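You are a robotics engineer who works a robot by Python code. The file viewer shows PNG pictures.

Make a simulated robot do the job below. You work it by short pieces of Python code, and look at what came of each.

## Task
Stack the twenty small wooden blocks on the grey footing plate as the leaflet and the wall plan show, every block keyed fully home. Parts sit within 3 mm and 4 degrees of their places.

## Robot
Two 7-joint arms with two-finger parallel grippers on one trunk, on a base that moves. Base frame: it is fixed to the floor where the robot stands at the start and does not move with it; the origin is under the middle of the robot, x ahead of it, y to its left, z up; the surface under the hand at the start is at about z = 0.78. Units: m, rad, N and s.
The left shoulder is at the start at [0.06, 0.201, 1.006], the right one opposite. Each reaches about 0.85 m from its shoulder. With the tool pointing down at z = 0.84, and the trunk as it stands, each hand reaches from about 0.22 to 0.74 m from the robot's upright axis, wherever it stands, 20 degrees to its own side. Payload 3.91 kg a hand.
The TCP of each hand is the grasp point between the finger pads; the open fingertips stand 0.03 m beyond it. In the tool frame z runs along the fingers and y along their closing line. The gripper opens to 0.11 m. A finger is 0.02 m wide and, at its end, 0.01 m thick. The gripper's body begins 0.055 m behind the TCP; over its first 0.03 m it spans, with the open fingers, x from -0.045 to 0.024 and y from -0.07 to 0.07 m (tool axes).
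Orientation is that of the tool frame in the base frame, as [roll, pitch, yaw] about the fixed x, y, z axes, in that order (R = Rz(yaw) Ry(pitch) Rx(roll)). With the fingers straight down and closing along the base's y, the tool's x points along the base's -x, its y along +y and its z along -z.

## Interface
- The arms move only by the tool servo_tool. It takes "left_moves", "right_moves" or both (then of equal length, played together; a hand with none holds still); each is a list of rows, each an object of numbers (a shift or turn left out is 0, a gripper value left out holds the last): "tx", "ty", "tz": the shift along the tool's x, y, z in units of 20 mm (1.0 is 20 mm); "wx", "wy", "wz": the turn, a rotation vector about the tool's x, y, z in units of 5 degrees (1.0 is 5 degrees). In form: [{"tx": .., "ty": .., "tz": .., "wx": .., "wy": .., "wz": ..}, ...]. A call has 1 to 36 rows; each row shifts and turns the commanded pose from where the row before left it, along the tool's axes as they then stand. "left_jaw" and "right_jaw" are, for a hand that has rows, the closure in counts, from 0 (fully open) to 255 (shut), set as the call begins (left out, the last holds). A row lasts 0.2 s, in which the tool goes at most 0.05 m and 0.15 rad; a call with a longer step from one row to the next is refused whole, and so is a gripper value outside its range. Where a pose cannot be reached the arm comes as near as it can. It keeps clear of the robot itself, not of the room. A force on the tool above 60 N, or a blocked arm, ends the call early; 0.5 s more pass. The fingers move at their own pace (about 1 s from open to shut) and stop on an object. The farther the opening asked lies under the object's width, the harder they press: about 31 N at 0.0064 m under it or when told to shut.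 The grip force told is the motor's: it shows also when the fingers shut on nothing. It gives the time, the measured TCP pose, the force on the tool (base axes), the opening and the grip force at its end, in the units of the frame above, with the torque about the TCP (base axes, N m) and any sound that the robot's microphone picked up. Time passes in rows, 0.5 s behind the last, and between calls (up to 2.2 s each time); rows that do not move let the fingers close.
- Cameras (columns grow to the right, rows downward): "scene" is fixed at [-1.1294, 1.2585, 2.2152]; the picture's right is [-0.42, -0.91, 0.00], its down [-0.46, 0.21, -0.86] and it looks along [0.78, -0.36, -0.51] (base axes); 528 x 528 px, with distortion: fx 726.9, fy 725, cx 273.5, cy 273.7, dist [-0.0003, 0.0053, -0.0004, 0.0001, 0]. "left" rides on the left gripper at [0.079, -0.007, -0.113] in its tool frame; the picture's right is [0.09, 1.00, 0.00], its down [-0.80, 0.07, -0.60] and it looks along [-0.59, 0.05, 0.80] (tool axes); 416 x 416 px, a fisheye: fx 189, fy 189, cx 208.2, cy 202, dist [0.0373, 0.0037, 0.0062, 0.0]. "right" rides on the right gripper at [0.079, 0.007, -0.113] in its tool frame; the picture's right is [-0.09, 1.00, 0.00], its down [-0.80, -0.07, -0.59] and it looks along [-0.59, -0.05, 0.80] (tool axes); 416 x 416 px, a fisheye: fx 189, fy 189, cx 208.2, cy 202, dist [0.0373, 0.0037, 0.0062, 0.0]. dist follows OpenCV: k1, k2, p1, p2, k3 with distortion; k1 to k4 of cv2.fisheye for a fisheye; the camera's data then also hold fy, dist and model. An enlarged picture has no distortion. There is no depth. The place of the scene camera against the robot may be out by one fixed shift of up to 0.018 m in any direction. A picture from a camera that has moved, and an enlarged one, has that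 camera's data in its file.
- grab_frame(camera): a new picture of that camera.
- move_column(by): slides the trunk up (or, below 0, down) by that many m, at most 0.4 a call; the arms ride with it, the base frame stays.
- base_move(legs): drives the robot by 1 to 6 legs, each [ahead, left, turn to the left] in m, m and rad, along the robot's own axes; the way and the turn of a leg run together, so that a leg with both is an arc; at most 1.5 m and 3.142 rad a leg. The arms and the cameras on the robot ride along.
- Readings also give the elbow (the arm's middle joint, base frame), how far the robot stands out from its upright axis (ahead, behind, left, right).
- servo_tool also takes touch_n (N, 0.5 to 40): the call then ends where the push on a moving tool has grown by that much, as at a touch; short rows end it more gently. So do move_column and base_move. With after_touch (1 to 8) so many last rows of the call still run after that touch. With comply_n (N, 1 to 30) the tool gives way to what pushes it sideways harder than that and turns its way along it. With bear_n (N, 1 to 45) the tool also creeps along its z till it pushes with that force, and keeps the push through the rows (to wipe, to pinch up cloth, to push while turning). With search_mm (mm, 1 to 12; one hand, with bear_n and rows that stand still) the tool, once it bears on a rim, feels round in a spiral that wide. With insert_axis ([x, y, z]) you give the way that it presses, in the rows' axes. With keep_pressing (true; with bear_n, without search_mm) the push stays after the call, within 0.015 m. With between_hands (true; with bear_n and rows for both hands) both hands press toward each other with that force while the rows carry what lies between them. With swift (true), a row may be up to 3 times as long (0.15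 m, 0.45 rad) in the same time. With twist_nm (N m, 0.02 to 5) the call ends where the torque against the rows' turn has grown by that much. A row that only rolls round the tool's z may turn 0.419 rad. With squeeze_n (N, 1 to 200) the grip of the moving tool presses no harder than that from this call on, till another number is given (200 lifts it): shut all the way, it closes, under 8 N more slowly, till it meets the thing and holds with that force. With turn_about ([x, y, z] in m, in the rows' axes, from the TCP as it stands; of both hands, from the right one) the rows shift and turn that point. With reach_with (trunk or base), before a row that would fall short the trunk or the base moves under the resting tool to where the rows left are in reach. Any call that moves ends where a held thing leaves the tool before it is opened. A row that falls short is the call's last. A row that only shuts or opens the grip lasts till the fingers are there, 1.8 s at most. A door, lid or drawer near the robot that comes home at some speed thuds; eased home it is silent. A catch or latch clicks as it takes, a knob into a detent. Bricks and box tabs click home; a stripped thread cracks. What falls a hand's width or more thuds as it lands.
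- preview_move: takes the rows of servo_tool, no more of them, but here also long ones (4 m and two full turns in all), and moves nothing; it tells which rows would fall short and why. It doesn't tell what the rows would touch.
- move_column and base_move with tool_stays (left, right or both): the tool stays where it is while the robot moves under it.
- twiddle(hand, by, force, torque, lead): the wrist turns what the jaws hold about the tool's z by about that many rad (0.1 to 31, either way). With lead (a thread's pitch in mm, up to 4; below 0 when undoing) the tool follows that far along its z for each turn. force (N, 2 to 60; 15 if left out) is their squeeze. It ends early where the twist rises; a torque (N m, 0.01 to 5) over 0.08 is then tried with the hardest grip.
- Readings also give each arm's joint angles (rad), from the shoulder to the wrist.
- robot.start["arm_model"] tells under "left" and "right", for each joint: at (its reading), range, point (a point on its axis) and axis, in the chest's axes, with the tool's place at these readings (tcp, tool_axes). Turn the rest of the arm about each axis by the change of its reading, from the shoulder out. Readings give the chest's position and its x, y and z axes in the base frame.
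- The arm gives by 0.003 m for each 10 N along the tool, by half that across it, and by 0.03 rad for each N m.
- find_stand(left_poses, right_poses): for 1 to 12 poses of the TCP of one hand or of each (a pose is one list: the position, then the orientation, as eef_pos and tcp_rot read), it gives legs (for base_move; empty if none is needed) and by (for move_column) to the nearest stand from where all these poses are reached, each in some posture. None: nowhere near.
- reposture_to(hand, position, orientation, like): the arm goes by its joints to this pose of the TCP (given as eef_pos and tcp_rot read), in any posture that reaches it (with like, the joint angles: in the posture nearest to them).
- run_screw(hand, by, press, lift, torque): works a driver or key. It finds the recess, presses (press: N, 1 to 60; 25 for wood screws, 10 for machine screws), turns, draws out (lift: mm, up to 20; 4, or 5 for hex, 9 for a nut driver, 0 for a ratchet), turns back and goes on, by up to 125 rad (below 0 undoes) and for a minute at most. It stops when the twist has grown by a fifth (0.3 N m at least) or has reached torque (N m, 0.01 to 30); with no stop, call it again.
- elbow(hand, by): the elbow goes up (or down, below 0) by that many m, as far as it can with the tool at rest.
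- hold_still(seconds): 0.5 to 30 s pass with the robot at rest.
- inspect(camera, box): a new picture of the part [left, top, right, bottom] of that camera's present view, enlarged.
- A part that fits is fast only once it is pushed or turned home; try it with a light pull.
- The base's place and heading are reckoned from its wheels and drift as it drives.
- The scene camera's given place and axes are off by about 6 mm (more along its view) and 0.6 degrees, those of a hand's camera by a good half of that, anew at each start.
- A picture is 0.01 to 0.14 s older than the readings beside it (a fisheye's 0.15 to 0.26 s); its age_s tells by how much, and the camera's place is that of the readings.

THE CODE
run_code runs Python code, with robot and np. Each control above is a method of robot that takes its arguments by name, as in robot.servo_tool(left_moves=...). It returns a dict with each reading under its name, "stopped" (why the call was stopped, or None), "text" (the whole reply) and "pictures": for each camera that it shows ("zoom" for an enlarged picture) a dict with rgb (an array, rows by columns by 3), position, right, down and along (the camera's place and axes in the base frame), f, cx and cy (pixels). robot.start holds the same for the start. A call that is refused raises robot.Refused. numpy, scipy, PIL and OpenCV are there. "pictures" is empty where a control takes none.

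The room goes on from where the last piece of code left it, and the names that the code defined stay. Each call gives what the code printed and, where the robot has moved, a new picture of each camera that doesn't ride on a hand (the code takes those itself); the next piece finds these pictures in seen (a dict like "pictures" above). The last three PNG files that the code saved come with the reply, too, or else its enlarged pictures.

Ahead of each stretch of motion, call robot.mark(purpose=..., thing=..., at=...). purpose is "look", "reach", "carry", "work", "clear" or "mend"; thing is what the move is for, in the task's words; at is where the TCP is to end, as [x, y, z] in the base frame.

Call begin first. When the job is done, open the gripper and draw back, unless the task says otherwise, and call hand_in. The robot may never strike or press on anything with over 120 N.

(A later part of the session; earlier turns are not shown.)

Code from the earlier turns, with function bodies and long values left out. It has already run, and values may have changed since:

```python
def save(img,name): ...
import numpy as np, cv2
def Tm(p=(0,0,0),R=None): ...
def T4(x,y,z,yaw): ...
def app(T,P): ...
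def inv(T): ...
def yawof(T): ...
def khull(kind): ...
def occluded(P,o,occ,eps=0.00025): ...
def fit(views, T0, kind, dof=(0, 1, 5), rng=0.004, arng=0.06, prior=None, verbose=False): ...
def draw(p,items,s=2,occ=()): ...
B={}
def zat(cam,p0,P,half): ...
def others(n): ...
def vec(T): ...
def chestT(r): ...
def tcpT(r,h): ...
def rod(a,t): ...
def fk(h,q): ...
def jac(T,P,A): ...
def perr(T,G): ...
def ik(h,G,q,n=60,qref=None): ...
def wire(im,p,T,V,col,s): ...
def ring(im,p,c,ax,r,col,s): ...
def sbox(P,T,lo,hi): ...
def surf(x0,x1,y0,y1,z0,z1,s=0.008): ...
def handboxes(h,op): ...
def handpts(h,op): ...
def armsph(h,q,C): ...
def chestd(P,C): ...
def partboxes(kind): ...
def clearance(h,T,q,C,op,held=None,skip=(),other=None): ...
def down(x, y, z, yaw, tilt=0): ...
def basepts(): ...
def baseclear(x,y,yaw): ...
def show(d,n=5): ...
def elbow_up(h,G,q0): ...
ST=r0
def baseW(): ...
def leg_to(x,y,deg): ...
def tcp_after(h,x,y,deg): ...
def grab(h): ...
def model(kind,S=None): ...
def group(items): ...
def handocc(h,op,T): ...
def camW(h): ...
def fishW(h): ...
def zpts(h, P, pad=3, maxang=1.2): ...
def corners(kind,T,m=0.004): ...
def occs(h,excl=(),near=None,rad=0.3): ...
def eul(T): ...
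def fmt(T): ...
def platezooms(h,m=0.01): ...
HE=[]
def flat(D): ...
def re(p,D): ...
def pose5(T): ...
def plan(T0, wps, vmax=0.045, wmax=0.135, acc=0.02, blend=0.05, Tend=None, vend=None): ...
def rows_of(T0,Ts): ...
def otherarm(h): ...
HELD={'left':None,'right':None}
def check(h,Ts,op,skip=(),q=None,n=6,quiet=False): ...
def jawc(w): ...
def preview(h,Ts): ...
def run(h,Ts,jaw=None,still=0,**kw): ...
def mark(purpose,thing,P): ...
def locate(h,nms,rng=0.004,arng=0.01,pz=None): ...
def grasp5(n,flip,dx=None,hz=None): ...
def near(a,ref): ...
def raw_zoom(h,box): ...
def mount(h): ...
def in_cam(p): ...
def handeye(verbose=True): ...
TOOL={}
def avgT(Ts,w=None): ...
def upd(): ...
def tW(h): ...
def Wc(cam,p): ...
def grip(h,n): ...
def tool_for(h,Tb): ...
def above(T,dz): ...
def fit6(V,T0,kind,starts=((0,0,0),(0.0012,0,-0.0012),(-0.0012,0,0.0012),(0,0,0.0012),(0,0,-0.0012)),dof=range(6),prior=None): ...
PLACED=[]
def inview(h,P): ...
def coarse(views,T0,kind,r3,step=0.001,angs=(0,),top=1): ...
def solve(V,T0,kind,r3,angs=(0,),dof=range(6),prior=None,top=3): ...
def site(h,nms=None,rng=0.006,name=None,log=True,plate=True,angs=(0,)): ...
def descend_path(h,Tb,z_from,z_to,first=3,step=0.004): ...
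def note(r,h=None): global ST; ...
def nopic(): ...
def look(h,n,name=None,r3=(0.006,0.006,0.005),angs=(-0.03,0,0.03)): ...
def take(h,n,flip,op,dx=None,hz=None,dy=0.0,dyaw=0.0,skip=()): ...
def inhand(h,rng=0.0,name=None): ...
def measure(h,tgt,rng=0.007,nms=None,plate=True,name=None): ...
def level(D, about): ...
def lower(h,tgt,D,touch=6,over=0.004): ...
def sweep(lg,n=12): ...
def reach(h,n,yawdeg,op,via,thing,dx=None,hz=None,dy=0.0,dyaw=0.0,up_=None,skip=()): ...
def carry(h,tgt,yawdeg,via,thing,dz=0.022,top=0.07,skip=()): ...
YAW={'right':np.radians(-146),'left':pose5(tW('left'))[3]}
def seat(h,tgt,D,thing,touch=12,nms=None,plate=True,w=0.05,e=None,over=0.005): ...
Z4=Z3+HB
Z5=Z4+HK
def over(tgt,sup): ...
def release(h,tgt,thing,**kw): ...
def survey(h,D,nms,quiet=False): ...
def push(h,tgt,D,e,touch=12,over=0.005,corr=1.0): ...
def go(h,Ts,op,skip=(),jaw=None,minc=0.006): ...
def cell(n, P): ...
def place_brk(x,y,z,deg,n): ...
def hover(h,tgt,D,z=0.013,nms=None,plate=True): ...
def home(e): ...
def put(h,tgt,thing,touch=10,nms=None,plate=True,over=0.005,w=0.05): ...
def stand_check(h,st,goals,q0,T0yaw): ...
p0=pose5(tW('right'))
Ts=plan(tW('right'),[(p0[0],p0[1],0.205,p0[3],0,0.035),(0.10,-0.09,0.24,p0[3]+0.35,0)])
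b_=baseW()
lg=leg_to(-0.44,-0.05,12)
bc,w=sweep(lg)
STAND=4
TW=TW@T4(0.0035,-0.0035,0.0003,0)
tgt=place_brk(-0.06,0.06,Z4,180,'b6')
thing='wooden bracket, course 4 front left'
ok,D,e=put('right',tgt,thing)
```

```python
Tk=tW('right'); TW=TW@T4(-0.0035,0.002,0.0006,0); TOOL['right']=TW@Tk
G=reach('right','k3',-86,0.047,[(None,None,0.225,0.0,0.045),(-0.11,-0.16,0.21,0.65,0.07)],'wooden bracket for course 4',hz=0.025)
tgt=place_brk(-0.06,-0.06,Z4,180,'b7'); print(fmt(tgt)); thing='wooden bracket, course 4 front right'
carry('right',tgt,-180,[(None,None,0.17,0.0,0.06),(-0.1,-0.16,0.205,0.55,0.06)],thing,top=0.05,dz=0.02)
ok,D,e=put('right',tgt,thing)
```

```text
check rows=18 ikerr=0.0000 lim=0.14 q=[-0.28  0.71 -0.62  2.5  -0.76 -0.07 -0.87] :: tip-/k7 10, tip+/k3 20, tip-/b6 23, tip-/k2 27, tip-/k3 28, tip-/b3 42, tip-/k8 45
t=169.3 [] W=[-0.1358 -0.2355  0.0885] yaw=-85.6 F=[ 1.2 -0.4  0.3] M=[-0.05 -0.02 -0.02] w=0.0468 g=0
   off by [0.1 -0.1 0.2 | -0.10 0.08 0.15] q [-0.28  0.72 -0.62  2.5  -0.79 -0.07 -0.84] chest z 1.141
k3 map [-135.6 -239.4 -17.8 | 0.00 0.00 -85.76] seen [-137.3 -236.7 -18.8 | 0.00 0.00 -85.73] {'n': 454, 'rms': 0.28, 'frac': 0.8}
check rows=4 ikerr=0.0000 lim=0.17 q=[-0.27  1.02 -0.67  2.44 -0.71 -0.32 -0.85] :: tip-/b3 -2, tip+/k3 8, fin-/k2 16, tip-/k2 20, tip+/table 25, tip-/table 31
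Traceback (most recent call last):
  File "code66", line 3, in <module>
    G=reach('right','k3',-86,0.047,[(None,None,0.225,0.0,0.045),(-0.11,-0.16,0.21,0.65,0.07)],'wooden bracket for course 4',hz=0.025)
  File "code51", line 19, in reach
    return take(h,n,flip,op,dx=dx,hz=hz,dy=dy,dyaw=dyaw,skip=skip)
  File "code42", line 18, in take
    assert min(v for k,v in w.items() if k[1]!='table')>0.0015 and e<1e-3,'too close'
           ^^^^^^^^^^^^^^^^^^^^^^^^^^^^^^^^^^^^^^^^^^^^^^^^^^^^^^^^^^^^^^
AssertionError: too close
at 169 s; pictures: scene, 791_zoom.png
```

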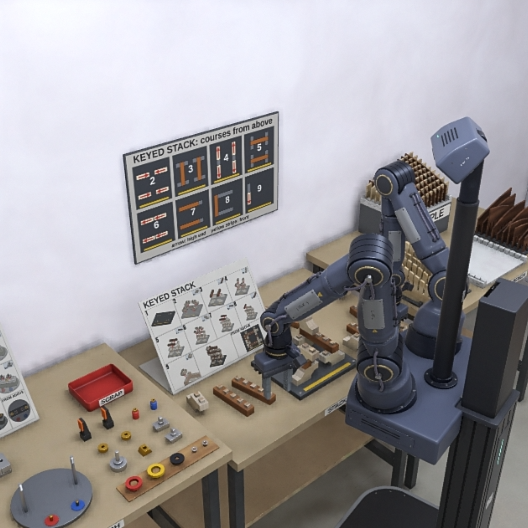

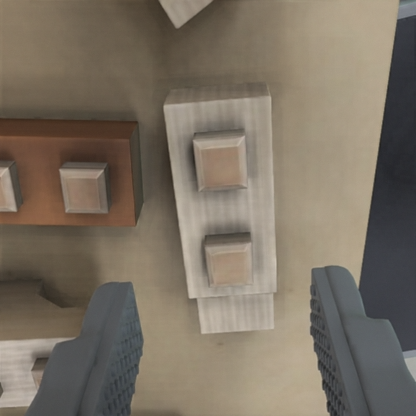

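```python
def partboxes(kind):
    if kind=='beam': return [((-0.0746,-0.0147,0),(0.0746,0.0147,0.024)),((-0.067,-0.007,0),(0.067,0.007,0.0345))]
    if kind=='brk': return [((-0.0446,-0.0147,0),(0.0146,0.0147,0.0215)),((-0.029,-0.0147,0.012),(0.029,0.0147,0.036)),((-0.0146,-0.0147,0.026),(0.0446,0.0147,0.048)),((-0.007,-0.007,0.04),(0.037,0.007,0.0585))]
    return [((x-0.007,y-0.022,0),(x+0.007,y+0.022,0.0104)) for x in(-0.06,0.06) for y in(-0.075,0.075)]
upd()
G=take('right','k3',False,0.047,hz=0.027,dy=-0.003)
tgt=place_brk(-0.06,-0.06,Z4,180,'b7'); print(fmt(tgt)); thing='wooden bracket, course 4 front right'
carry('right',tgt,-180,[(None,None,0.17,0.0,0.06),(-0.1,-0.16,0.21,0.55,0.06)],thing,top=0.05,dz=0.02)
ok,D,e=put('right',tgt,thing)
```

```text
k3 map [-135.6 -239.4 -17.8 | 0.00 0.00 -85.73] seen [-137.3 -236.6 -18.8 | 0.00 0.00 -85.72] {'n': 454, 'rms': 0.28, 'frac': 0.82}
check rows=4 ikerr=0.0000 lim=0.16 q=[-0.28  1.01 -0.67  2.45 -0.71 -0.32 -0.85] :: tip-/b3 3, tip-/k3 6, tip+/k3 19, fin-/k2 20, tip-/k2 22, tip+/table 27
t=170.5 [] W=[-0.1398 -0.2324  0.0385] yaw=-85.6 F=[0.3 0.1 0.4] M=[ 0.02 -0.03  0.01] w=0.0468 g=0
   off by [-0.9 3.2 -0.8 | -0.13 0.05 0.12] q [-0.3   1.02 -0.67  2.46 -0.69 -0.33 -0.86] chest z 1.141
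t=171.4 [] W=[-0.1402 -0.2317  0.0383] yaw=-86.0 F=[-0.5  0.2  0.2] M=[-0.    0.03 -0.03] w=0.0287 g=30
in hand k3 [4.9 -0.0 -56.0 | -0.31 0.01 -0.26] {'n': 386, 'rms': 0.26, 'frac': 0.84} [0.2 0.3 0.3 5.6 3.1 2.5]
[-59.8 -59.9 71.9 | 0.00 0.00 -179.88]
check rows=18 ikerr=0.0000 lim=0.12 q=[-0.67  0.74 -0.4   2.07 -0.14  0.5   0.68] :: held/b7 9, tip-/b3 19, held/k4 20, tip-/k2 30, held/b3 30, held/k9 31, held/k13 33
t=175.5 [] W=[-0.055  -0.0604  0.148 ] yaw=-179.4 F=[-0.6 -0.8 -0.2] M=[-0.01 -0.01  0.  ] w=0.0287 g=31
   off by [-0.1 -0.8 0.0 | 0.38 -0.15 0.24] q [-0.7   0.74 -0.45  2.08 -0.07  0.49  0.61] chest z 1.142
in hand k3 [4.9 0.2 -56.1 | -0.09 -0.02 -0.37] {'n': 390, 'rms': 0.35, 'frac': 0.83} [0.2 0.3 0.3 6.6 3.1 2.9]
site [1.0 0.3 -0.6 | 0.02 0.07 0.01] {'n': 5416, 'rms': 0.4, 'frac': 0.81} [0.  0.1 0.1 0.6 0.4 0.3] 9
against its place [1.1 1.0 20.5 | -0.13 0.19 0.13]
t=176.4 [] W=[-0.0534 -0.0594  0.1415] yaw=-179.6 F=[-0.5  0.3  0. ] M=[-0.    0.02  0.02] w=0.0287 g=31
   off by [0.4 -0.1 1.1 | -0.30 0.08 -0.13] q [-0.7   0.77 -0.44  2.07 -0.07  0.48  0.61] chest z 1.142
in hand k3 [4.8 0.2 -56.0 | -0.14 0.05 -0.35] {'n': 393, 'rms': 0.39, 'frac': 0.82} [0.2 0.3 0.3 6.4 3.4 2.8]
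site [0.9 -0.3 1.3 | 0.03 -0.02 0.13] {'n': 5276, 'rms': 0.38, 'frac': 0.81} [0.  0.1 0.1 0.6 0.4 0.3] 9
against its place [-0.5 -0.4 12.4 | 0.25 -0.09 -0.23]
t=178.4 ['stopped in row 7 (right hand): the force on the tool changed by as much as was asked; the commanded pose now l'] W=[-0.0552 -0.0599  0.1282] yaw=-179.6 F=[ 0.5 -0.2 -0.8] M=[ 0.    0.01 -0.03] w=0.0287 g=31
   off by [-1.2 0.1 4.1 | -0.21 0.13 -0.25] q [-0.68  0.81 -0.43  2.08 -0.06  0.44  0.61] chest z 1.142
in hand k3 [4.9 0.1 -56.1 | -0.18 -0.02 -0.31] {'n': 394, 'rms': 0.38, 'frac': 0.85} [0.2 0.3 0.3 6.5 3.  2.7]
site [-0.3 -0.9 0.4 | -0.08 0.08 -0.06] {'n': 4848, 'rms': 0.39, 'frac': 0.8} [0.  0.  0.1 0.6 0.4 0.3] 9
against its place [0.2 -0.2 -0.2 | 0.06 -0.11 -0.01]
t=179.1 [] W=[-0.0549 -0.0599  0.1275] yaw=-179.6 F=[ 0.4  0.4 -0.4] M=[ 0.02  0.   -0.02] w=0.0496 g=0
site [0.2 -0.8 -0.3 | -0.08 0.14 -0.05] {'n': 4648, 'rms': 0.39, 'frac': 0.8} [0.  0.  0.1 0.7 0.4 0.3] 9
SEATED k3 [0.3 -0.3 -0.3 | -0.15 -0.02 0.04] {'n': 431, 'rms': 0.36, 'frac': 0.85}
at 179 s; pictures: scene, a.png
```

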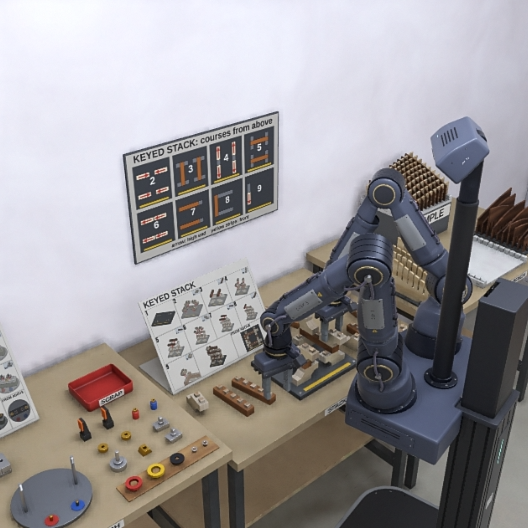

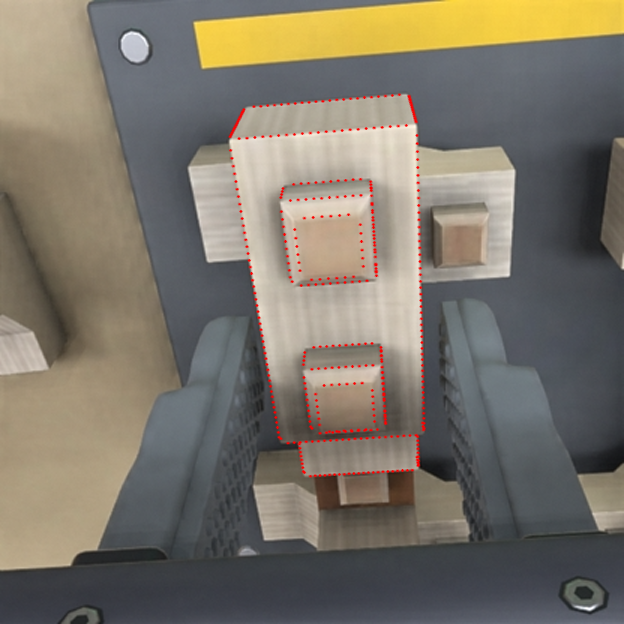

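```python
G=reach('right','b5',-165,0.05,[(None,None,0.23,0.0,0.045),(0.14,-0.17,0.225,0.7,0.07)],'wooden beam for course 5',hz=0.005)
tgt=over(T4(0.06,0,Z5,np.pi/2),[('k12',0),('k9',0)]); print(fmt(tgt)); thing='wooden beam, course 5 back'
carry('right',tgt,-90,[(0.235,-0.13,0.21,0.0,0.05),(0.13,-0.09,0.225,0.7,0.05)],thing,top=0.05,dz=0.02)
ok,D,e=put('right',tgt,thing)
```

```text
check rows=14 ikerr=0.0000 lim=0.58 q=[-0.08  1.3  -0.34  0.85 -0.03  1.   -0.05] :: tip-/k3 10, tip+/b5 25, tip-/b7 33, body/leaflet 34, tip+/table 52, tip+/k13 52, tip+/k3 57
t=182.4 [] W=[ 0.2412 -0.1192  0.0655] yaw=-164.8 F=[-0.1 -0.2 -0.9] M=[ 0.01 -0.01 -0.03] w=0.0496 g=0
   off by [0.9 0.3 1.3 | 0.06 0.03 0.13] q [-0.07  1.29 -0.32  0.86 -0.05  1.   -0.04] chest z 1.143
b5 map [240.4 -119.4 -17.8 | 0.00 0.00 15.11] seen [240.6 -119.8 -17.3 | 0.00 0.00 15.10] {'n': 869, 'rms': 0.33, 'frac': 0.79}
check rows=4 ikerr=0.0000 lim=0.66 q=[-0.03  1.4  -0.32  0.8  -0.05  0.95 -0.05] :: tip+/table 5, tip-/b5 10, tip-/table 10, body/leaflet 34, cam/k9 57
t=183.6 [] W=[ 0.24   -0.1194  0.0167] yaw=-164.8 F=[ 0.1 -0.3 -0.3] M=[ 0.   -0.02 -0.01] w=0.0496 g=0
   off by [-0.4 0.0 -0.5 | 0.03 0.02 0.14] q [-0.04  1.39 -0.31  0.8  -0.05  0.94 -0.04] chest z 1.143
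t=184.8 [] W=[ 0.2398 -0.1193  0.0173] yaw=-164.8 F=[ 0.8  1.  -0.2] M=[ 0.   -0.02  0.02] w=0.0288 g=31
in hand b5 [-0.3 0.3 -34.5 | -0.08 -0.11 179.99] {'n': 568, 'rms': 0.24, 'frac': 0.79} [0.1 0.2 0.2 7.  3.2 1.2]
[60.4 0.4 119.7 | 0.00 0.00 89.69]
check rows=17 ikerr=0.0000 lim=0.69 q=[-0.39  0.87 -0.08  1.57 -0.36  0.86 -0.77] :: held/k12 9, held/k9 9, body/leaflet 36, held/plate 44, held/leaflet 45, held/b7 57, held/b6 57
t=188.7 [] W=[0.0603 0.0002 0.1739] yaw=-90.4 F=[ 0.  -0.5 -0.5] M=[ 0.05  0.02 -0.02] w=0.0288 g=32
   off by [0.2 0.0 -0.3 | -0.21 0.05 -0.10] q [-0.39  0.87 -0.08  1.57 -0.36  0.86 -0.76] chest z 1.143
in hand b5 [-0.5 0.1 -34.6 | 0.27 -0.46 179.93] {'n': 566, 'rms': 0.24, 'frac': 0.84} [0.1 0.2 0.2 6.5 3.4 1.1]
site [-0.5 1.2 0.6 | -0.02 -0.27 -0.19] {'n': 9691, 'rms': 0.46, 'frac': 0.7} [0.  0.  0.1 0.4 0.4 0.2] 11
against its place [-0.9 -1.1 18.7 | 0.67 -0.16 0.02]
t=189.6 [] W=[0.0584 0.0006 0.1667] yaw=-90.4 F=[-1.   0.3 -0.4] M=[0.   0.   0.01] w=0.0288 g=31
   off by [-0.5 -0.5 -1.6 | 0.22 0.08 0.03] q [-0.4   0.88 -0.09  1.58 -0.37  0.83 -0.75] chest z 1.143
in hand b5 [-0.4 0.2 -34.6 | 0.21 -0.28 179.92] {'n': 577, 'rms': 0.23, 'frac': 0.85} [0.1 0.2 0.2 6.3 3.  1.1]
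site [-1.2 1.0 -0.0 | 0.05 -0.14 -0.13] {'n': 9628, 'rms': 0.47, 'frac': 0.7} [0.  0.  0.1 0.4 0.4 0.2] 11
against its place [-0.2 0.1 12.3 | -0.12 0.04 -0.03]
t=191.8 ['stopped in row 8 (right hand): the force on the tool changed by as much as was asked; the commanded pose now l'] W=[0.0591 0.0018 0.1545] yaw=-90.3 F=[0.8 0.1 0.3] M=[0.04 0.01 0.  ] w=0.0288 g=31
   off by [0.6 1.0 5.1 | 0.03 -0.14 0.04] q [-0.39  0.9  -0.09  1.58 -0.37  0.8  -0.75] chest z 1.142
in hand b5 [-0.3 0.2 -34.5 | 0.16 -0.16 179.93] {'n': 575, 'rms': 0.26, 'frac': 0.86} [0.1 0.2 0.2 6.4 3.2 1. ]
site [-0.5 1.4 0.1 | 0.05 -0.24 -0.20] {'n': 9351, 'rms': 0.45, 'frac': 0.68} [0.  0.  0.1 0.4 0.4 0.2] 11
against its place [0.6 -0.2 -0.1 | -0.09 0.08 0.12]
t=192.5 [] W=[0.0589 0.0018 0.1533] yaw=-90.3 F=[-0.6 -0.2  0.1] M=[ 0.    0.01 -0.02] w=0.0498 g=0
site [-0.9 1.1 -0.3 | 0.01 -0.19 -0.16] {'n': 9137, 'rms': 0.47, 'frac': 0.67} [0.  0.  0.1 0.4 0.4 0.2] 12
SEATED b5 [-0.1 0.1 0.6 | 0.56 0.13 0.09] {'n': 635, 'rms': 0.42, 'frac': 0.76}
at 193 s; pictures: scene, a.png
```

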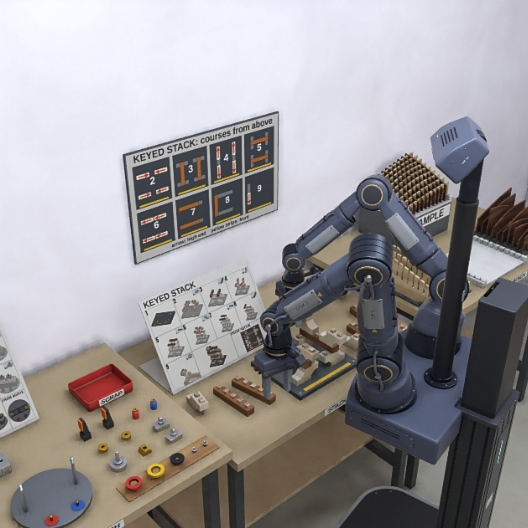

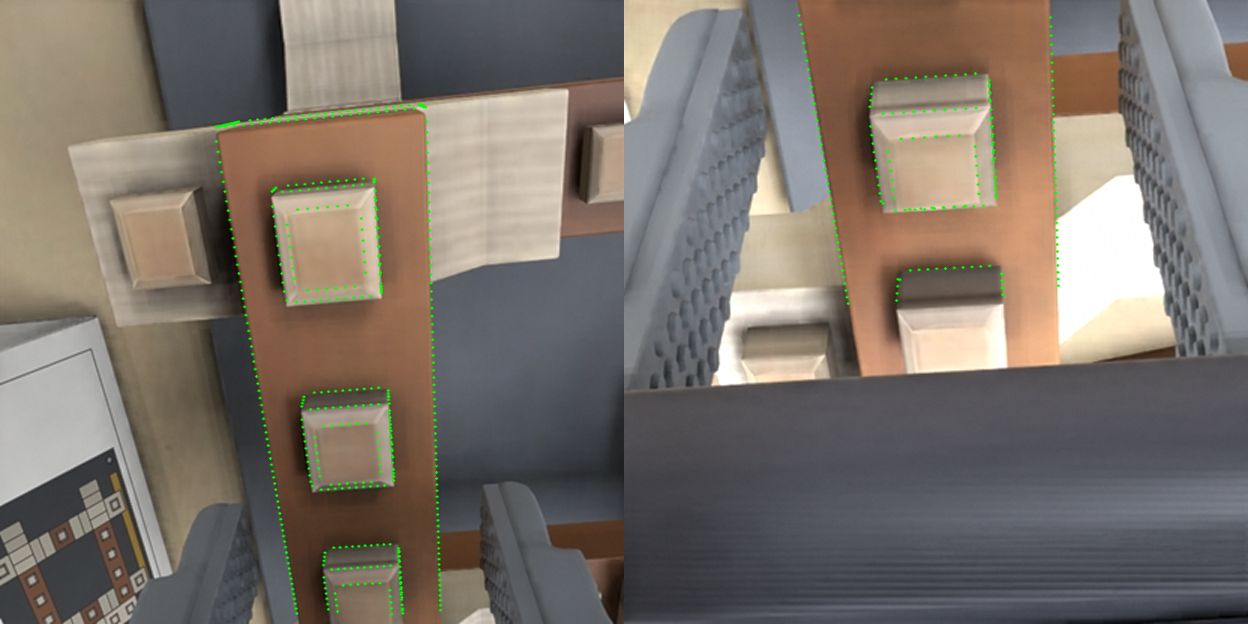

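```python
VIEWS=[]
def site(h,nms=None,rng=0.006,name=None,log=True,plate=True,angs=(0,)):
    nms=list(PLACED if nms is None else nms); use=(['plate'] if plate else [])+nms
    oc=occs(h,excl=use,near=np.zeros(3),rad=0.45); allo=oc+[(B[n]['T'],khull(B[n]['kind'])) for n in use]
    regs=[]
    if plate: regs+=[surf(-0.109,-0.095,s*0.04,s*0.101,0.001,0.002) for s in(1,-1)]
    for n in nms:
        T=B[n]['T']
        regs+=[app(T,surf(-0.046,0.046,-0.016,0.016,0.001,0.058))] if B[n]['kind']=='brk' else [app(T,surf(a,b,-0.016,0.016,0.001,0.034)) for a,b in((-0.076,0),(0,0.076))]
    pz=[]
    for P in regs:
        ok=inview(h,P); ok[ok]=~occluded(P[ok],camW(h)[:3,3],allo)
        if ok.sum()>=max(5,0.08*len(P)): pz.append(zpts(h,P[ok],pad=6))
    g=group([(B[n]['kind'],B[n]['T']) for n in use]); V=[(p,oc) for p in pz]
    D,info=solve(V,np.eye(4),g,(rng,rng,min(rng,0.006)),angs=angs,top=2)
    print('site',fmt(D),{k:v for k,v in info.items() if k!='sd'},len(pz))
    assert info['frac']>0.5,'poor site fit'
    if log and info['frac']>0.65: HE.append((STAND,h,TOOL[h].copy(),inv(D)@camW(h)))
    VIEWS.append(dict(pz=[re(p,D) for p in pz],occ=[(inv(D)@T,H) for T,H in handocc(h,ST[h+'_grip_width'],tW(h))]+([(inv(D)@B[HELD[h][0]]['T'],khull(B[HELD[h][0]]['kind']))] if HELD[h] else []),placed=list(PLACED),t=ST['t']))
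    del VIEWS[:-12]
    if name:
        ims=[draw(p,[(g,D)],1.25,occ=oc) for p in pz[-6:]]; ims+=[ims[0]*0]*(-len(ims)%3)
        save(np.vstack([np.hstack(ims[i:i+3]) for i in range(0,len(ims),3)]),name)
    return D
def nominal(n):
    T=B[n]['tgt']; return T4(np.round(T[0,3]/0.03)*0.03,np.round(T[1,3]/0.03)*0.03,np.round(T[2,3]/0.024)*0.024,np.round(yawof(T)/(np.pi/2))*np.pi/2)
def refine(vs,nms=None,dof=(0,1,2,5),keep=True):
    for n in (nms or PLACED):
        V=[]
        for v in vs:
            if n in v['placed']:
                oc=v['occ']+[(B[m]['T'],khull(B[m]['kind'])) for m in v['placed'] if m!=n]; V+=[(p,oc) for p in v['pz']]
        if not V: continue
        T,info=fit(V,B[n]['T'],B[n]['kind'],dof=dof,rng=0,prior=[0.0004 if k<3 else 0.004 for k in dof])
        if info['n']>300:
            if keep: B[n]['T']=T
            print(n,fmt(Tm(T[:3,3]-nominal(n)[:3,3],T[:3,:3]@nominal(n)[:3,:3].T)),{k:v for k,v in info.items() if k!='sd'})
G=reach('right','b3',-181,0.046,[(None,None,0.245,0.0,0.04),(0.0,-0.2,0.235,0.65,0.06)],'wooden beam for course 5',hz=0.005)
tgt=over(T4(-0.06,0,Z5,np.pi/2),[('k7',0),('k3',0)]); print(fmt(tgt)); thing='wooden beam, course 5 front'
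carry('right',tgt,-90,[(None,None,0.2,0.0,0.06),(-0.06,-0.15,0.225,0.65,0.06)],thing,top=0.05,dz=0.019)
ok,D,e=put('right',tgt,thing)
```

```text
check rows=17 ikerr=0.0000 lim=0.50 q=[-0.04  0.78 -0.45  2.13 -0.12  0.19  0.08] :: tip+/b5 10, tip+/k2 16, tip+/b3 24, tip-/b4 33, tip-/k12 39, tip-/k9 39, tip-/b3 51
t=196.4 [] W=[-0.0297 -0.2541  0.0646] yaw=178.6 F=[-0.1  0.3  1.1] M=[-0.02  0.01  0.02] w=0.0460 g=0
   off by [-0.9 1.6 0.3 | 0.34 -0.14 0.15] q [-0.03  0.76 -0.44  2.14 -0.15  0.19  0.09] chest z 1.142
b3 map [-28.9 -255.7 -17.8 | 0.00 0.00 -1.50] seen [-27.9 -255.3 -19.1 | 0.00 0.00 -1.43] {'n': 868, 'rms': 0.38, 'frac': 0.76}
check rows=4 ikerr=0.0000 lim=0.52 q=[ 0.04  0.92 -0.41  2.08 -0.14  0.08  0.1 ] :: tip+/table 5, tip-/b3 8, fin+/k2 10, tip-/table 10, tip+/k2 14, fin-/b4 17
t=197.5 [] W=[-0.0266 -0.2561  0.0157] yaw=178.6 F=[-0.6  1.  -0.6] M=[-0.    0.03 -0.01] w=0.0460 g=0
   off by [2.3 -0.4 -1.5 | -0.34 0.07 0.03] q [ 0.03  0.93 -0.42  2.08 -0.14  0.08  0.1 ] chest z 1.142
t=198.5 [] W=[-0.0276 -0.2567  0.0156] yaw=178.6 F=[ 0.2  1.3 -0.3] M=[-0.01  0.03  0.  ] w=0.0286 g=30
in hand b3 [0.7 0.4 -33.8 | -0.08 0.10 -179.95] {'n': 580, 'rms': 0.34, 'frac': 0.82} [0.1 0.2 0.3 6.7 3.9 1.2]
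[-60.1 0.1 119.6 | 0.00 0.00 89.98]
check rows=19 ikerr=0.0000 lim=0.47 q=[-0.59  0.73 -0.1   1.96 -0.39  0.66 -0.52] :: held/k7 8, held/k3 8, fin+/k2 19, tip+/k2 25, tip-/b4 26, held/k4 36, held/b7 56
t=202.8 [] W=[-0.0598  0.0032  0.1707] yaw=-90.4 F=[-0.1  0.1 -0.4] M=[ 0.03 -0.05  0.01] w=0.0286 g=31
   off by [0.6 2.4 -1.6 | -0.32 0.27 -0.29] q [-0.58  0.74 -0.1   1.95 -0.39  0.67 -0.52] chest z 1.142
in hand b3 [0.7 0.2 -33.5 | 0.36 0.01 179.98] {'n': 580, 'rms': 0.29, 'frac': 0.82} [0.1 0.2 0.2 6.6 3.  1.2]
site [-1.8 1.5 -0.8 | -0.07 0.04 -0.09] {'n': 11600, 'rms': 0.53, 'frac': 0.65} 13
against its place [0.5 -1.9 18.4 | 0.67 0.15 -0.25]
t=203.7 [] W=[-0.0609  0.0009  0.1663] yaw=-89.9 F=[ 0.4 -0.5 -1.4] M=[0.03 0.01 0.02] w=0.0286 g=31
   off by [1.2 -1.7 0.9 | 0.20 0.40 0.20] q [-0.58  0.75 -0.11  1.96 -0.39  0.64 -0.52] chest z 1.142
in hand b3 [0.5 0.1 -33.6 | 0.41 -0.24 -179.98] {'n': 578, 'rms': 0.27, 'frac': 0.88} [0.1 0.2 0.2 6.4 2.6 1.2]
site [-0.6 0.9 0.3 | -0.02 0.07 -0.09] {'n': 11408, 'rms': 0.51, 'frac': 0.65} 13
against its place [-0.6 0.3 12.8 | 0.41 -0.39 0.23]
t=205.8 ['stopped in row 8 (right hand): the force on the tool changed by as much as was asked; the commanded pose now l'] W=[-0.0608  0.0027  0.1536] yaw=-90.3 F=[-0.7 -0.6 -0.2] M=[ 0.01  0.02 -0.03] w=0.0286 g=31
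   off by [0.1 1.0 5.1 | 0.03 -0.07 -0.15] q [-0.59  0.78 -0.12  1.96 -0.41  0.6  -0.5 ] chest z 1.142
in hand b3 [0.7 0.2 -33.5 | 0.34 -0.08 -179.98] {'n': 579, 'rms': 0.26, 'frac': 0.86} [0.1 0.2 0.2 6.5 2.7 1.1]
site [-0.9 1.1 -0.1 | -0.17 -0.01 -0.01] {'n': 10818, 'rms': 0.54, 'frac': 0.63} 13
against its place [0.3 -0.6 0.6 | -0.05 -0.02 -0.23]
t=206.5 [] W=[-0.0606  0.003   0.1531] yaw=-90.3 F=[ 0.3 -0.2 -0.6] M=[0.02 0.04 0.01] w=0.0500 g=0
site [-1.0 1.0 0.0 | -0.16 0.04 -0.01] {'n': 11622, 'rms': 0.5, 'frac': 0.65} 13
SEATED b3 [0.4 -0.5 0.5 | 0.03 -0.09 -0.23] {'n': 659, 'rms': 0.25, 'frac': 0.87}
at 206 s; pictures: scene, a.png
```

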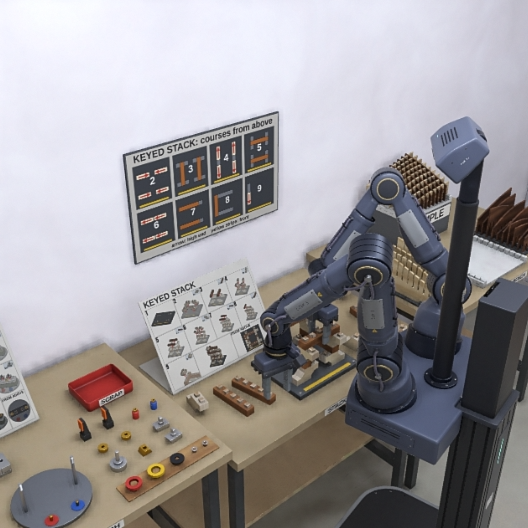

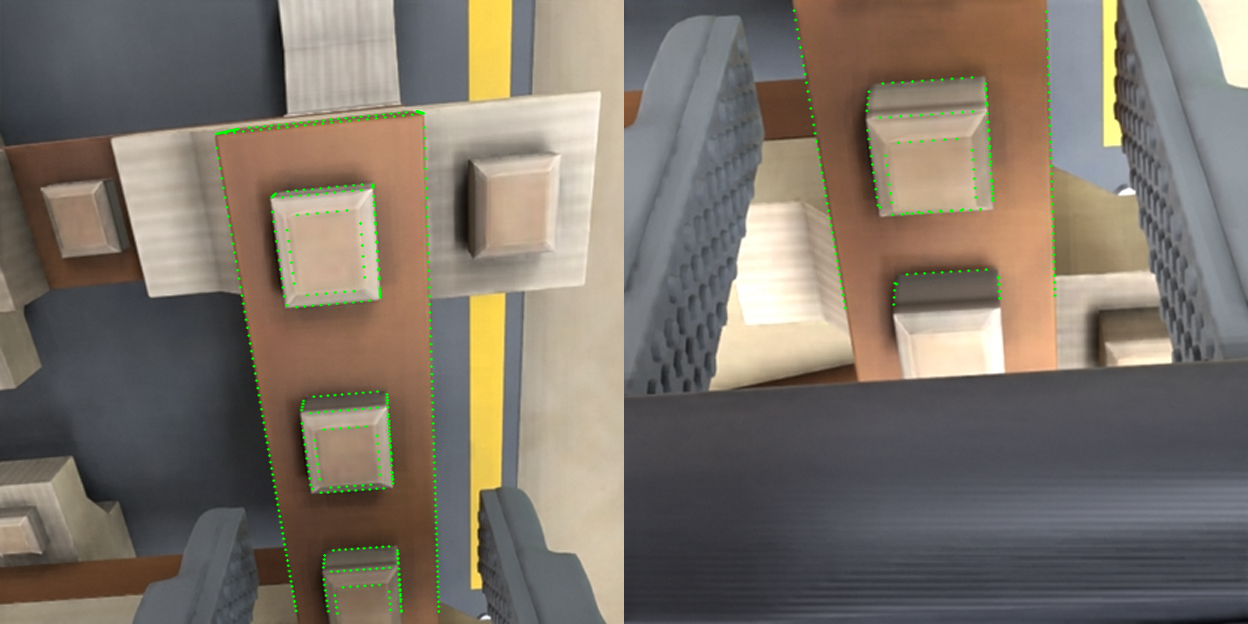

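```python
upd(); Dl=site('left',rng=0.008,name='a.png')
for it in range(2):
    refine(VIEWS[-2:]); print('--'); Dr=site('right',rng=0.004,log=False); Dl=site('left',rng=0.008,log=False)
TOOL['right']=TW@Tm((inv(Dr)@tW('right'))[:3,3],tW('right')[:3,:3])
```

```text
site [0.0 0.3 1.0 | -0.26 0.22 -0.04] {'n': 5107, 'rms': 0.2, 'frac': 0.88} 7
k11 [0.2 0.2 0.1 | 0.00 0.00 0.22] {'n': 1913, 'rms': 0.27, 'frac': 0.84}
k13 [0.2 0.0 0.3 | 0.00 0.00 -0.02] {'n': 1924, 'rms': 0.25, 'frac': 0.77}
k10 [0.3 0.1 -0.1 | 0.00 0.00 -0.01] {'n': 1524, 'rms': 0.31, 'frac': 0.82}
k8 [0.1 -0.3 0.4 | 0.00 0.00 0.01] {'n': 529, 'rms': 0.32, 'frac': 0.53}
b7 [-0.1 0.3 0.1 | 0.00 0.00 0.30] {'n': 2532, 'rms': 0.43, 'frac': 0.75}
b6 [-4.9 -3.9 7.6 | 0.00 0.00 -0.38] {'n': 484, 'rms': 0.33, 'frac': 0.81}
k9 [-0.3 0.7 0.5 | 0.00 0.00 0.45] {'n': 1398, 'rms': 0.36, 'frac': 0.81}
k3 [0.1 0.4 -0.2 | 0.00 0.00 -0.25] {'n': 2908, 'rms': 0.38, 'frac': 0.75}
b5 [0.4 0.3 0.1 | 0.00 0.00 -0.46] {'n': 1891, 'rms': 0.41, 'frac': 0.74}
b3 [0.5 0.3 -0.3 | 0.00 0.00 -0.19] {'n': 537, 'rms': 0.3, 'frac': 0.71}
--
site [-1.0 1.0 0.0 | -0.20 0.04 -0.02] {'n': 15367, 'rms': 0.38, 'frac': 0.74} 16
site [-0.1 0.5 1.2 | -0.23 0.19 0.01] {'n': 5116, 'rms': 0.18, 'frac': 0.9} 7
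k11 [0.2 0.2 -0.0 | 0.00 0.00 0.20] {'n': 1973, 'rms': 0.27, 'frac': 0.84}
k13 [0.2 0.0 0.3 | 0.00 0.00 0.01] {'n': 1997, 'rms': 0.23, 'frac': 0.86}
k10 [0.3 0.1 -0.1 | 0.00 0.00 -0.02] {'n': 1686, 'rms': 0.32, 'frac': 0.83}
k8 [0.1 -0.4 0.4 | 0.00 0.00 -0.13] {'n': 303, 'rms': 0.22, 'frac': 0.96}
b7 [-0.1 0.3 0.0 | 0.00 0.00 0.33] {'n': 2800, 'rms': 0.43, 'frac': 0.75}
b6 [-4.1 -3.6 6.5 | 0.00 0.00 0.02] {'n': 542, 'rms': 0.27, 'frac': 0.86}
k9 [-0.5 0.5 0.7 | 0.00 0.00 0.23] {'n': 1618, 'rms': 0.39, 'frac': 0.8}
k3 [0.1 0.3 -0.2 | 0.00 0.00 -0.23] {'n': 3001, 'rms': 0.36, 'frac': 0.84}
b5 [0.3 0.3 0.2 | 0.00 0.00 -0.48] {'n': 1891, 'rms': 0.44, 'frac': 0.74}
b3 [0.5 0.4 -0.1 | 0.00 0.00 -0.25] {'n': 2973, 'rms': 0.31, 'frac': 0.79}
--
site [-1.0 1.1 0.0 | -0.19 0.02 -0.02] {'n': 15671, 'rms': 0.36, 'frac': 0.77} 16
site [-0.0 0.4 1.1 | -0.23 0.18 0.01] {'n': 5117, 'rms': 0.18, 'frac': 0.89} 7
at 206 s; pictures: a.png
```

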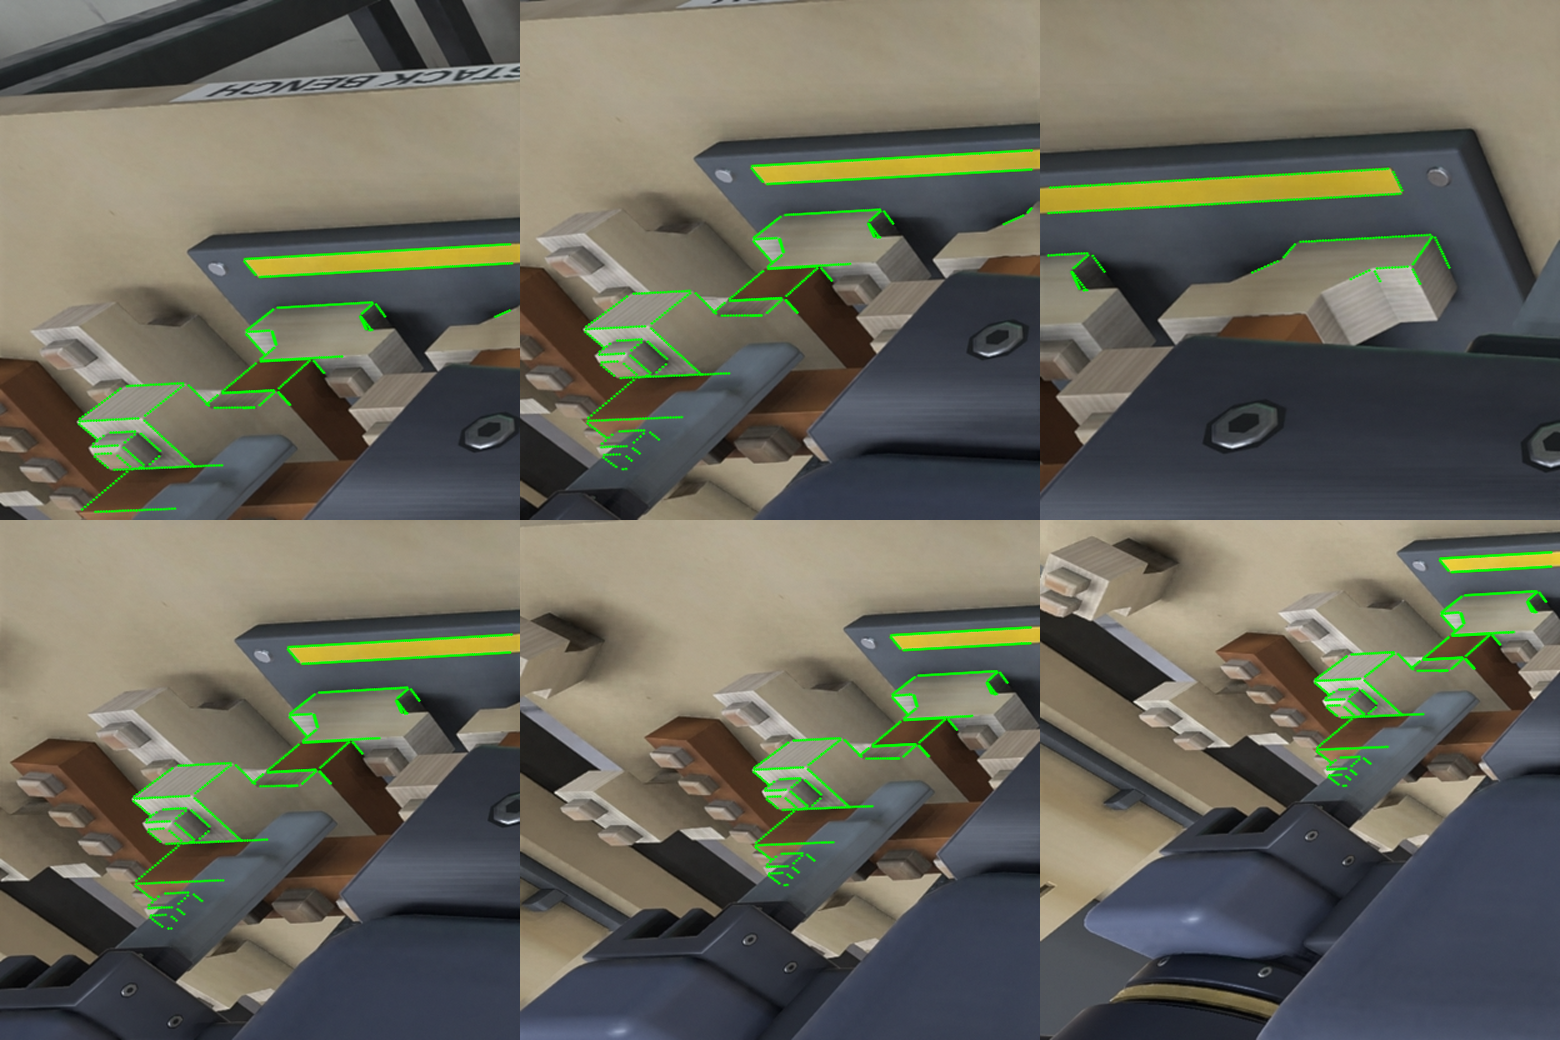

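```python
B['b6']['T']=T4(0.0003,0.0597,0.0479,np.pi)
def refine(vs,nms=None,dof=(0,1,2,5),keep=True):
    for n in (nms or PLACED):
        V=[]
        for v in vs:
            if n in v['placed']:
                oc=v['occ']+[(B[m]['T'],khull(B[m]['kind'])) for m in v['placed'] if m!=n]; V+=[(p,oc) for p in v['pz']]
        if not V: continue
        T,info=fit(V,B[n]['T'],B[n]['kind'],dof=dof,rng=0,prior=[0.0004 if k<3 else 0.004 for k in dof])
        good=info['n']>600 and info['sd'][:3].max()<0.0003 and np.abs(T[:3,3]-B[n]['T'][:3,3]).max()<0.0015
        if good and keep: B[n]['T']=T
        if info['n']>300: print(n,fmt(Tm(T[:3,3]-nominal(n)[:3,3],T[:3,:3]@nominal(n)[:3,:3].T)),info['n'],info['frac'],'' if good else '(not used)')
Z5,Z6,Z7,Z8,Z9=0.12,0.144,0.192,0.216,0.24
G=reach('right','k2',3,0.05,[(None,None,0.245,0.0,0.04),(-0.05,-0.19,0.235,0.7,0.06)],'wooden bracket for course 6',hz=0.018)
tgt=place_brk(0.06,0.06,Z6,90,'b5'); print(fmt(tgt)); thing='wooden bracket, course 6 back left'
carry('right',tgt,-90,[(None,None,0.24,0.1,0.06),(0.02,-0.08,0.265,0.7,0.06)],thing,top=0.045,dz=0.019)
ok,D,e=put('right',tgt,thing,touch=8)
```

```text
check rows=18 ikerr=0.0000 lim=0.46 q=[ 0.02  0.7  -0.12  2.18 -0.89  0.35 -2.24] :: tip+/b3 10, tip+/k2 25, tip+/k7 37, tip+/k3 40, tip-/b3 58
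t=210.6 [] W=[-0.0423 -0.1918  0.0888] yaw=3.2 F=[ 0.1 -0.3 -0.3] M=[ 0.04 -0.    0.  ] w=0.0500 g=0
   off by [-1.8 0.4 0.5 | 0.48 -0.12 0.09] q [ 0.01  0.7  -0.14  2.19 -0.88  0.33 -2.25] chest z 1.142
k2 map [-44.5 -192.4 -17.8 | 0.00 0.00 -176.89] seen [-47.6 -192.1 -17.6 | 0.00 0.00 -176.94] {'n': 484, 'rms': 0.33, 'frac': 0.77}
check rows=4 ikerr=0.0000 lim=0.49 q=[-0.07  0.92 -0.29  2.12 -0.97  0.14 -2.13] :: tip+/k2 10, tip+/table 18, tip-/plate 22, fin-/k13 47, tip-/k13 53, fin-/keys 58
t=211.9 [] W=[-0.0429 -0.1912  0.0299] yaw=3.0 F=[-0.2 -0.4 -0.2] M=[ 0.   -0.02 -0.01] w=0.0500 g=0
   off by [-2.4 1.0 -0.4 | -0.41 0.02 -0.07] q [-0.1   0.93 -0.31  2.13 -0.98  0.13 -2.1 ] chest z 1.142
t=212.8 [] W=[-0.043  -0.1914  0.0303] yaw=3.0 F=[-0.4  0.8  2.4] M=[0.03 0.01 0.01] w=0.0293 g=31
in hand k2 [-4.5 0.5 -48.8 | -0.35 0.44 179.80] {'n': 268, 'rms': 0.26, 'frac': 0.83} [ 0.2  0.5  0.6 10.1  7.7  9.6]
[60.8 60.3 143.9 | 0.00 0.00 89.52]
check rows=18 ikerr=0.0000 lim=0.46 q=[-0.48  0.91 -0.05  1.4  -0.31  1.01 -0.72] :: held/b5 8, held/k12 32, tip-/plate 34, held/plate 51
t=217.5 [] W=[0.0618 0.0552 0.2119] yaw=-90.1 F=[-0.7  0.  -0.2] M=[-0.   -0.04 -0.03] w=0.0293 g=31
   off by [1.2 -0.2 0.2 | 0.07 0.19 0.15] q [-0.48  0.9  -0.07  1.41 -0.3   1.   -0.74] chest z 1.141
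in hand k2 [-4.3 0.2 -48.7 | -0.04 0.43 179.96] {'n': 275, 'rms': 0.3, 'frac': 0.77} [0.2 0.5 0.5 9.2 7.6 8.5]
site [-0.7 0.6 1.2 | 0.01 0.01 -0.01] {'n': 16306, 'rms': 0.41, 'frac': 0.7} 15
against its place [-0.9 -1.4 18.1 | 0.49 -0.08 0.32]
t=218.4 [] W=[0.0593 0.0565 0.2062] yaw=-90.7 F=[-0.2  0.2 -0.6] M=[ 0.03  0.02 -0.01] w=0.0293 g=31
   off by [-0.6 0.2 -0.6 | 0.09 -0.22 -0.25] q [-0.49  0.91 -0.07  1.43 -0.31  0.98 -0.72] chest z 1.141
in hand k2 [-4.3 0.4 -48.8 | -0.22 0.46 179.84] {'n': 274, 'rms': 0.25, 'frac': 0.83} [0.2 0.4 0.5 8.5 7.4 8. ]
site [-1.2 2.3 -0.0 | 0.05 -0.03 -0.05] {'n': 17009, 'rms': 0.4, 'frac': 0.71} 15
against its place [-1.2 -0.3 13.5 | -0.35 -0.02 -0.33]
t=220.9 ['stopped in row 9 (right hand): the force on the tool changed by as much as was asked; the commanded pose now l'] W=[0.0588 0.058  0.1923] yaw=-90.2 F=[-0.5 -0.7 -0.8] M=[-0.01  0.   -0.01] w=0.0293 g=31
   off by [-0.6 0.3 4.6 | -0.40 0.04 0.20] q [-0.48  0.94 -0.07  1.42 -0.31  0.96 -0.72] chest z 1.141
in hand k2 [-3.4 0.4 -49.7 | -0.25 2.19 179.80] {'n': 265, 'rms': 0.28, 'frac': 0.77} [ 0.2  0.6  0.6 10.8  8.5 10. ]
site [-1.7 2.2 -0.1 | 0.03 0.01 -0.02] {'n': 17281, 'rms': 0.42, 'frac': 0.7} 15
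against its place [-0.8 0.2 -1.2 | -0.04 2.11 0.14]
NOT HOME
at 221 s; pictures: scene, a.png
```

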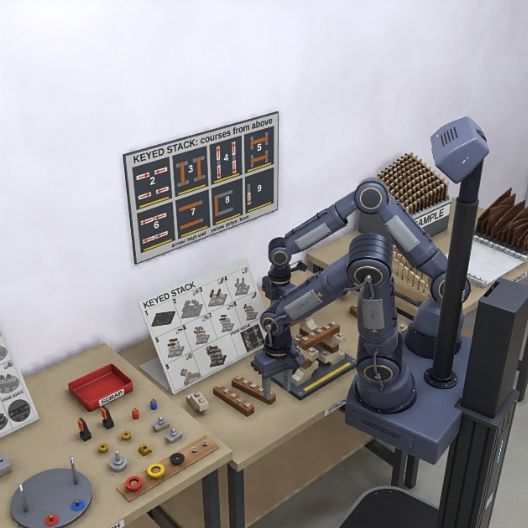

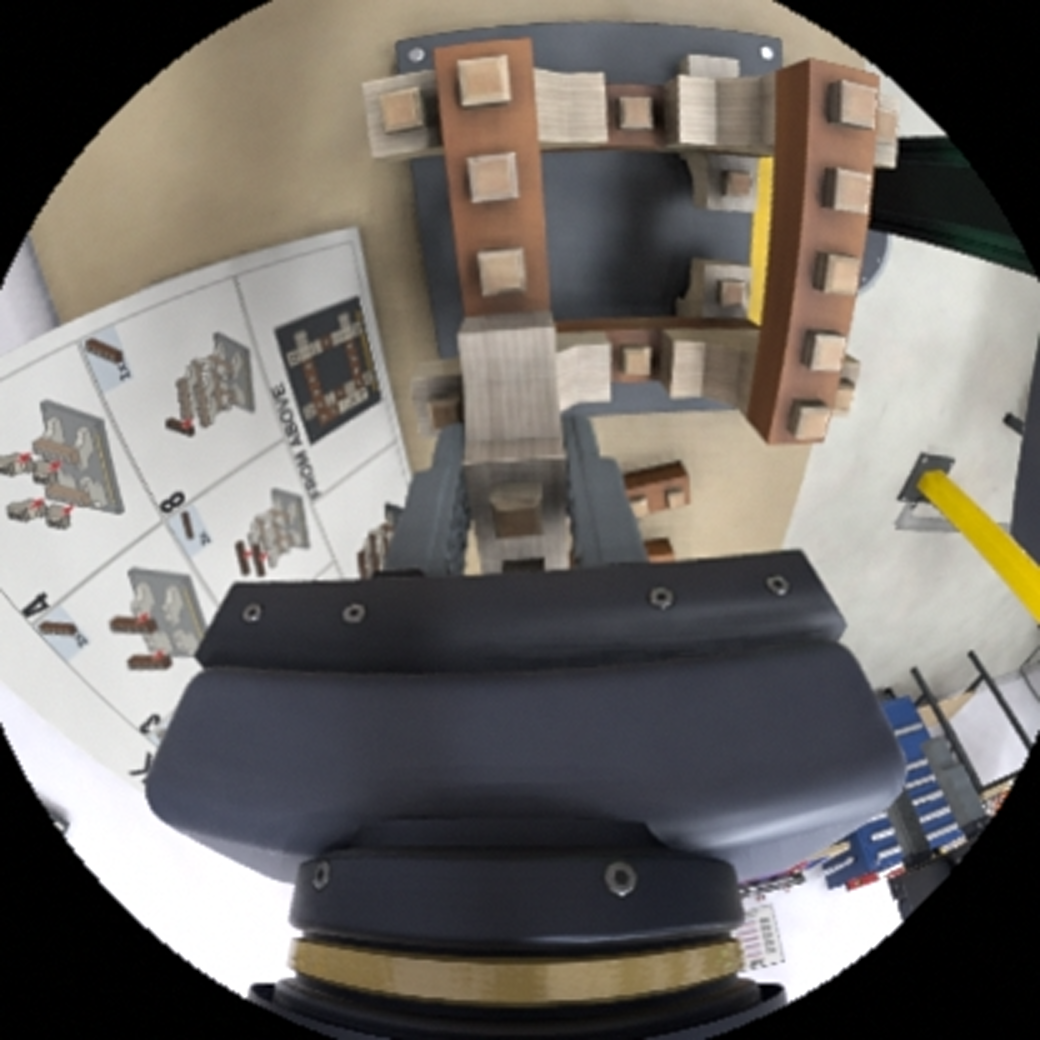

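```python
Gk=HELD['right'][1]; p=zpts('right',corners('brk',tW('right')@Gk,0.004)); oc=handocc('right',0.0293,tW('right')); ims=[]
for G0 in (G,Gk,G@Tm((0,0,0.001))):
    T,info=fit([(p,oc)],tW('right')@G0,'brk',dof=range(6),rng=0); print(fmt(Tm(R=np.diag([1.,-1,-1]))@inv(tW('right'))@T),info['frac'],info['rms'],fmt(inv(D@tgt)@T)); ims.append(draw(p,[('brk',T)],2,occ=oc))
save(np.hstack(ims[:2]),'a.png')
```

```text
[-4.5 0.4 -48.5 | -0.21 0.03 179.83] 0.78 0.3 [0.2 0.2 -0.0 | -0.01 -0.05 0.16]
[-3.5 0.4 -49.6 | -0.22 2.01 179.79] 0.76 0.3 [-0.7 0.2 -1.2 | -0.02 1.93 0.13]
[-4.4 0.4 -48.5 | -0.23 0.04 179.81] 0.77 0.3 [0.2 0.2 -0.0 | -0.02 -0.05 0.15]
at 221 s; pictures: a.png
```

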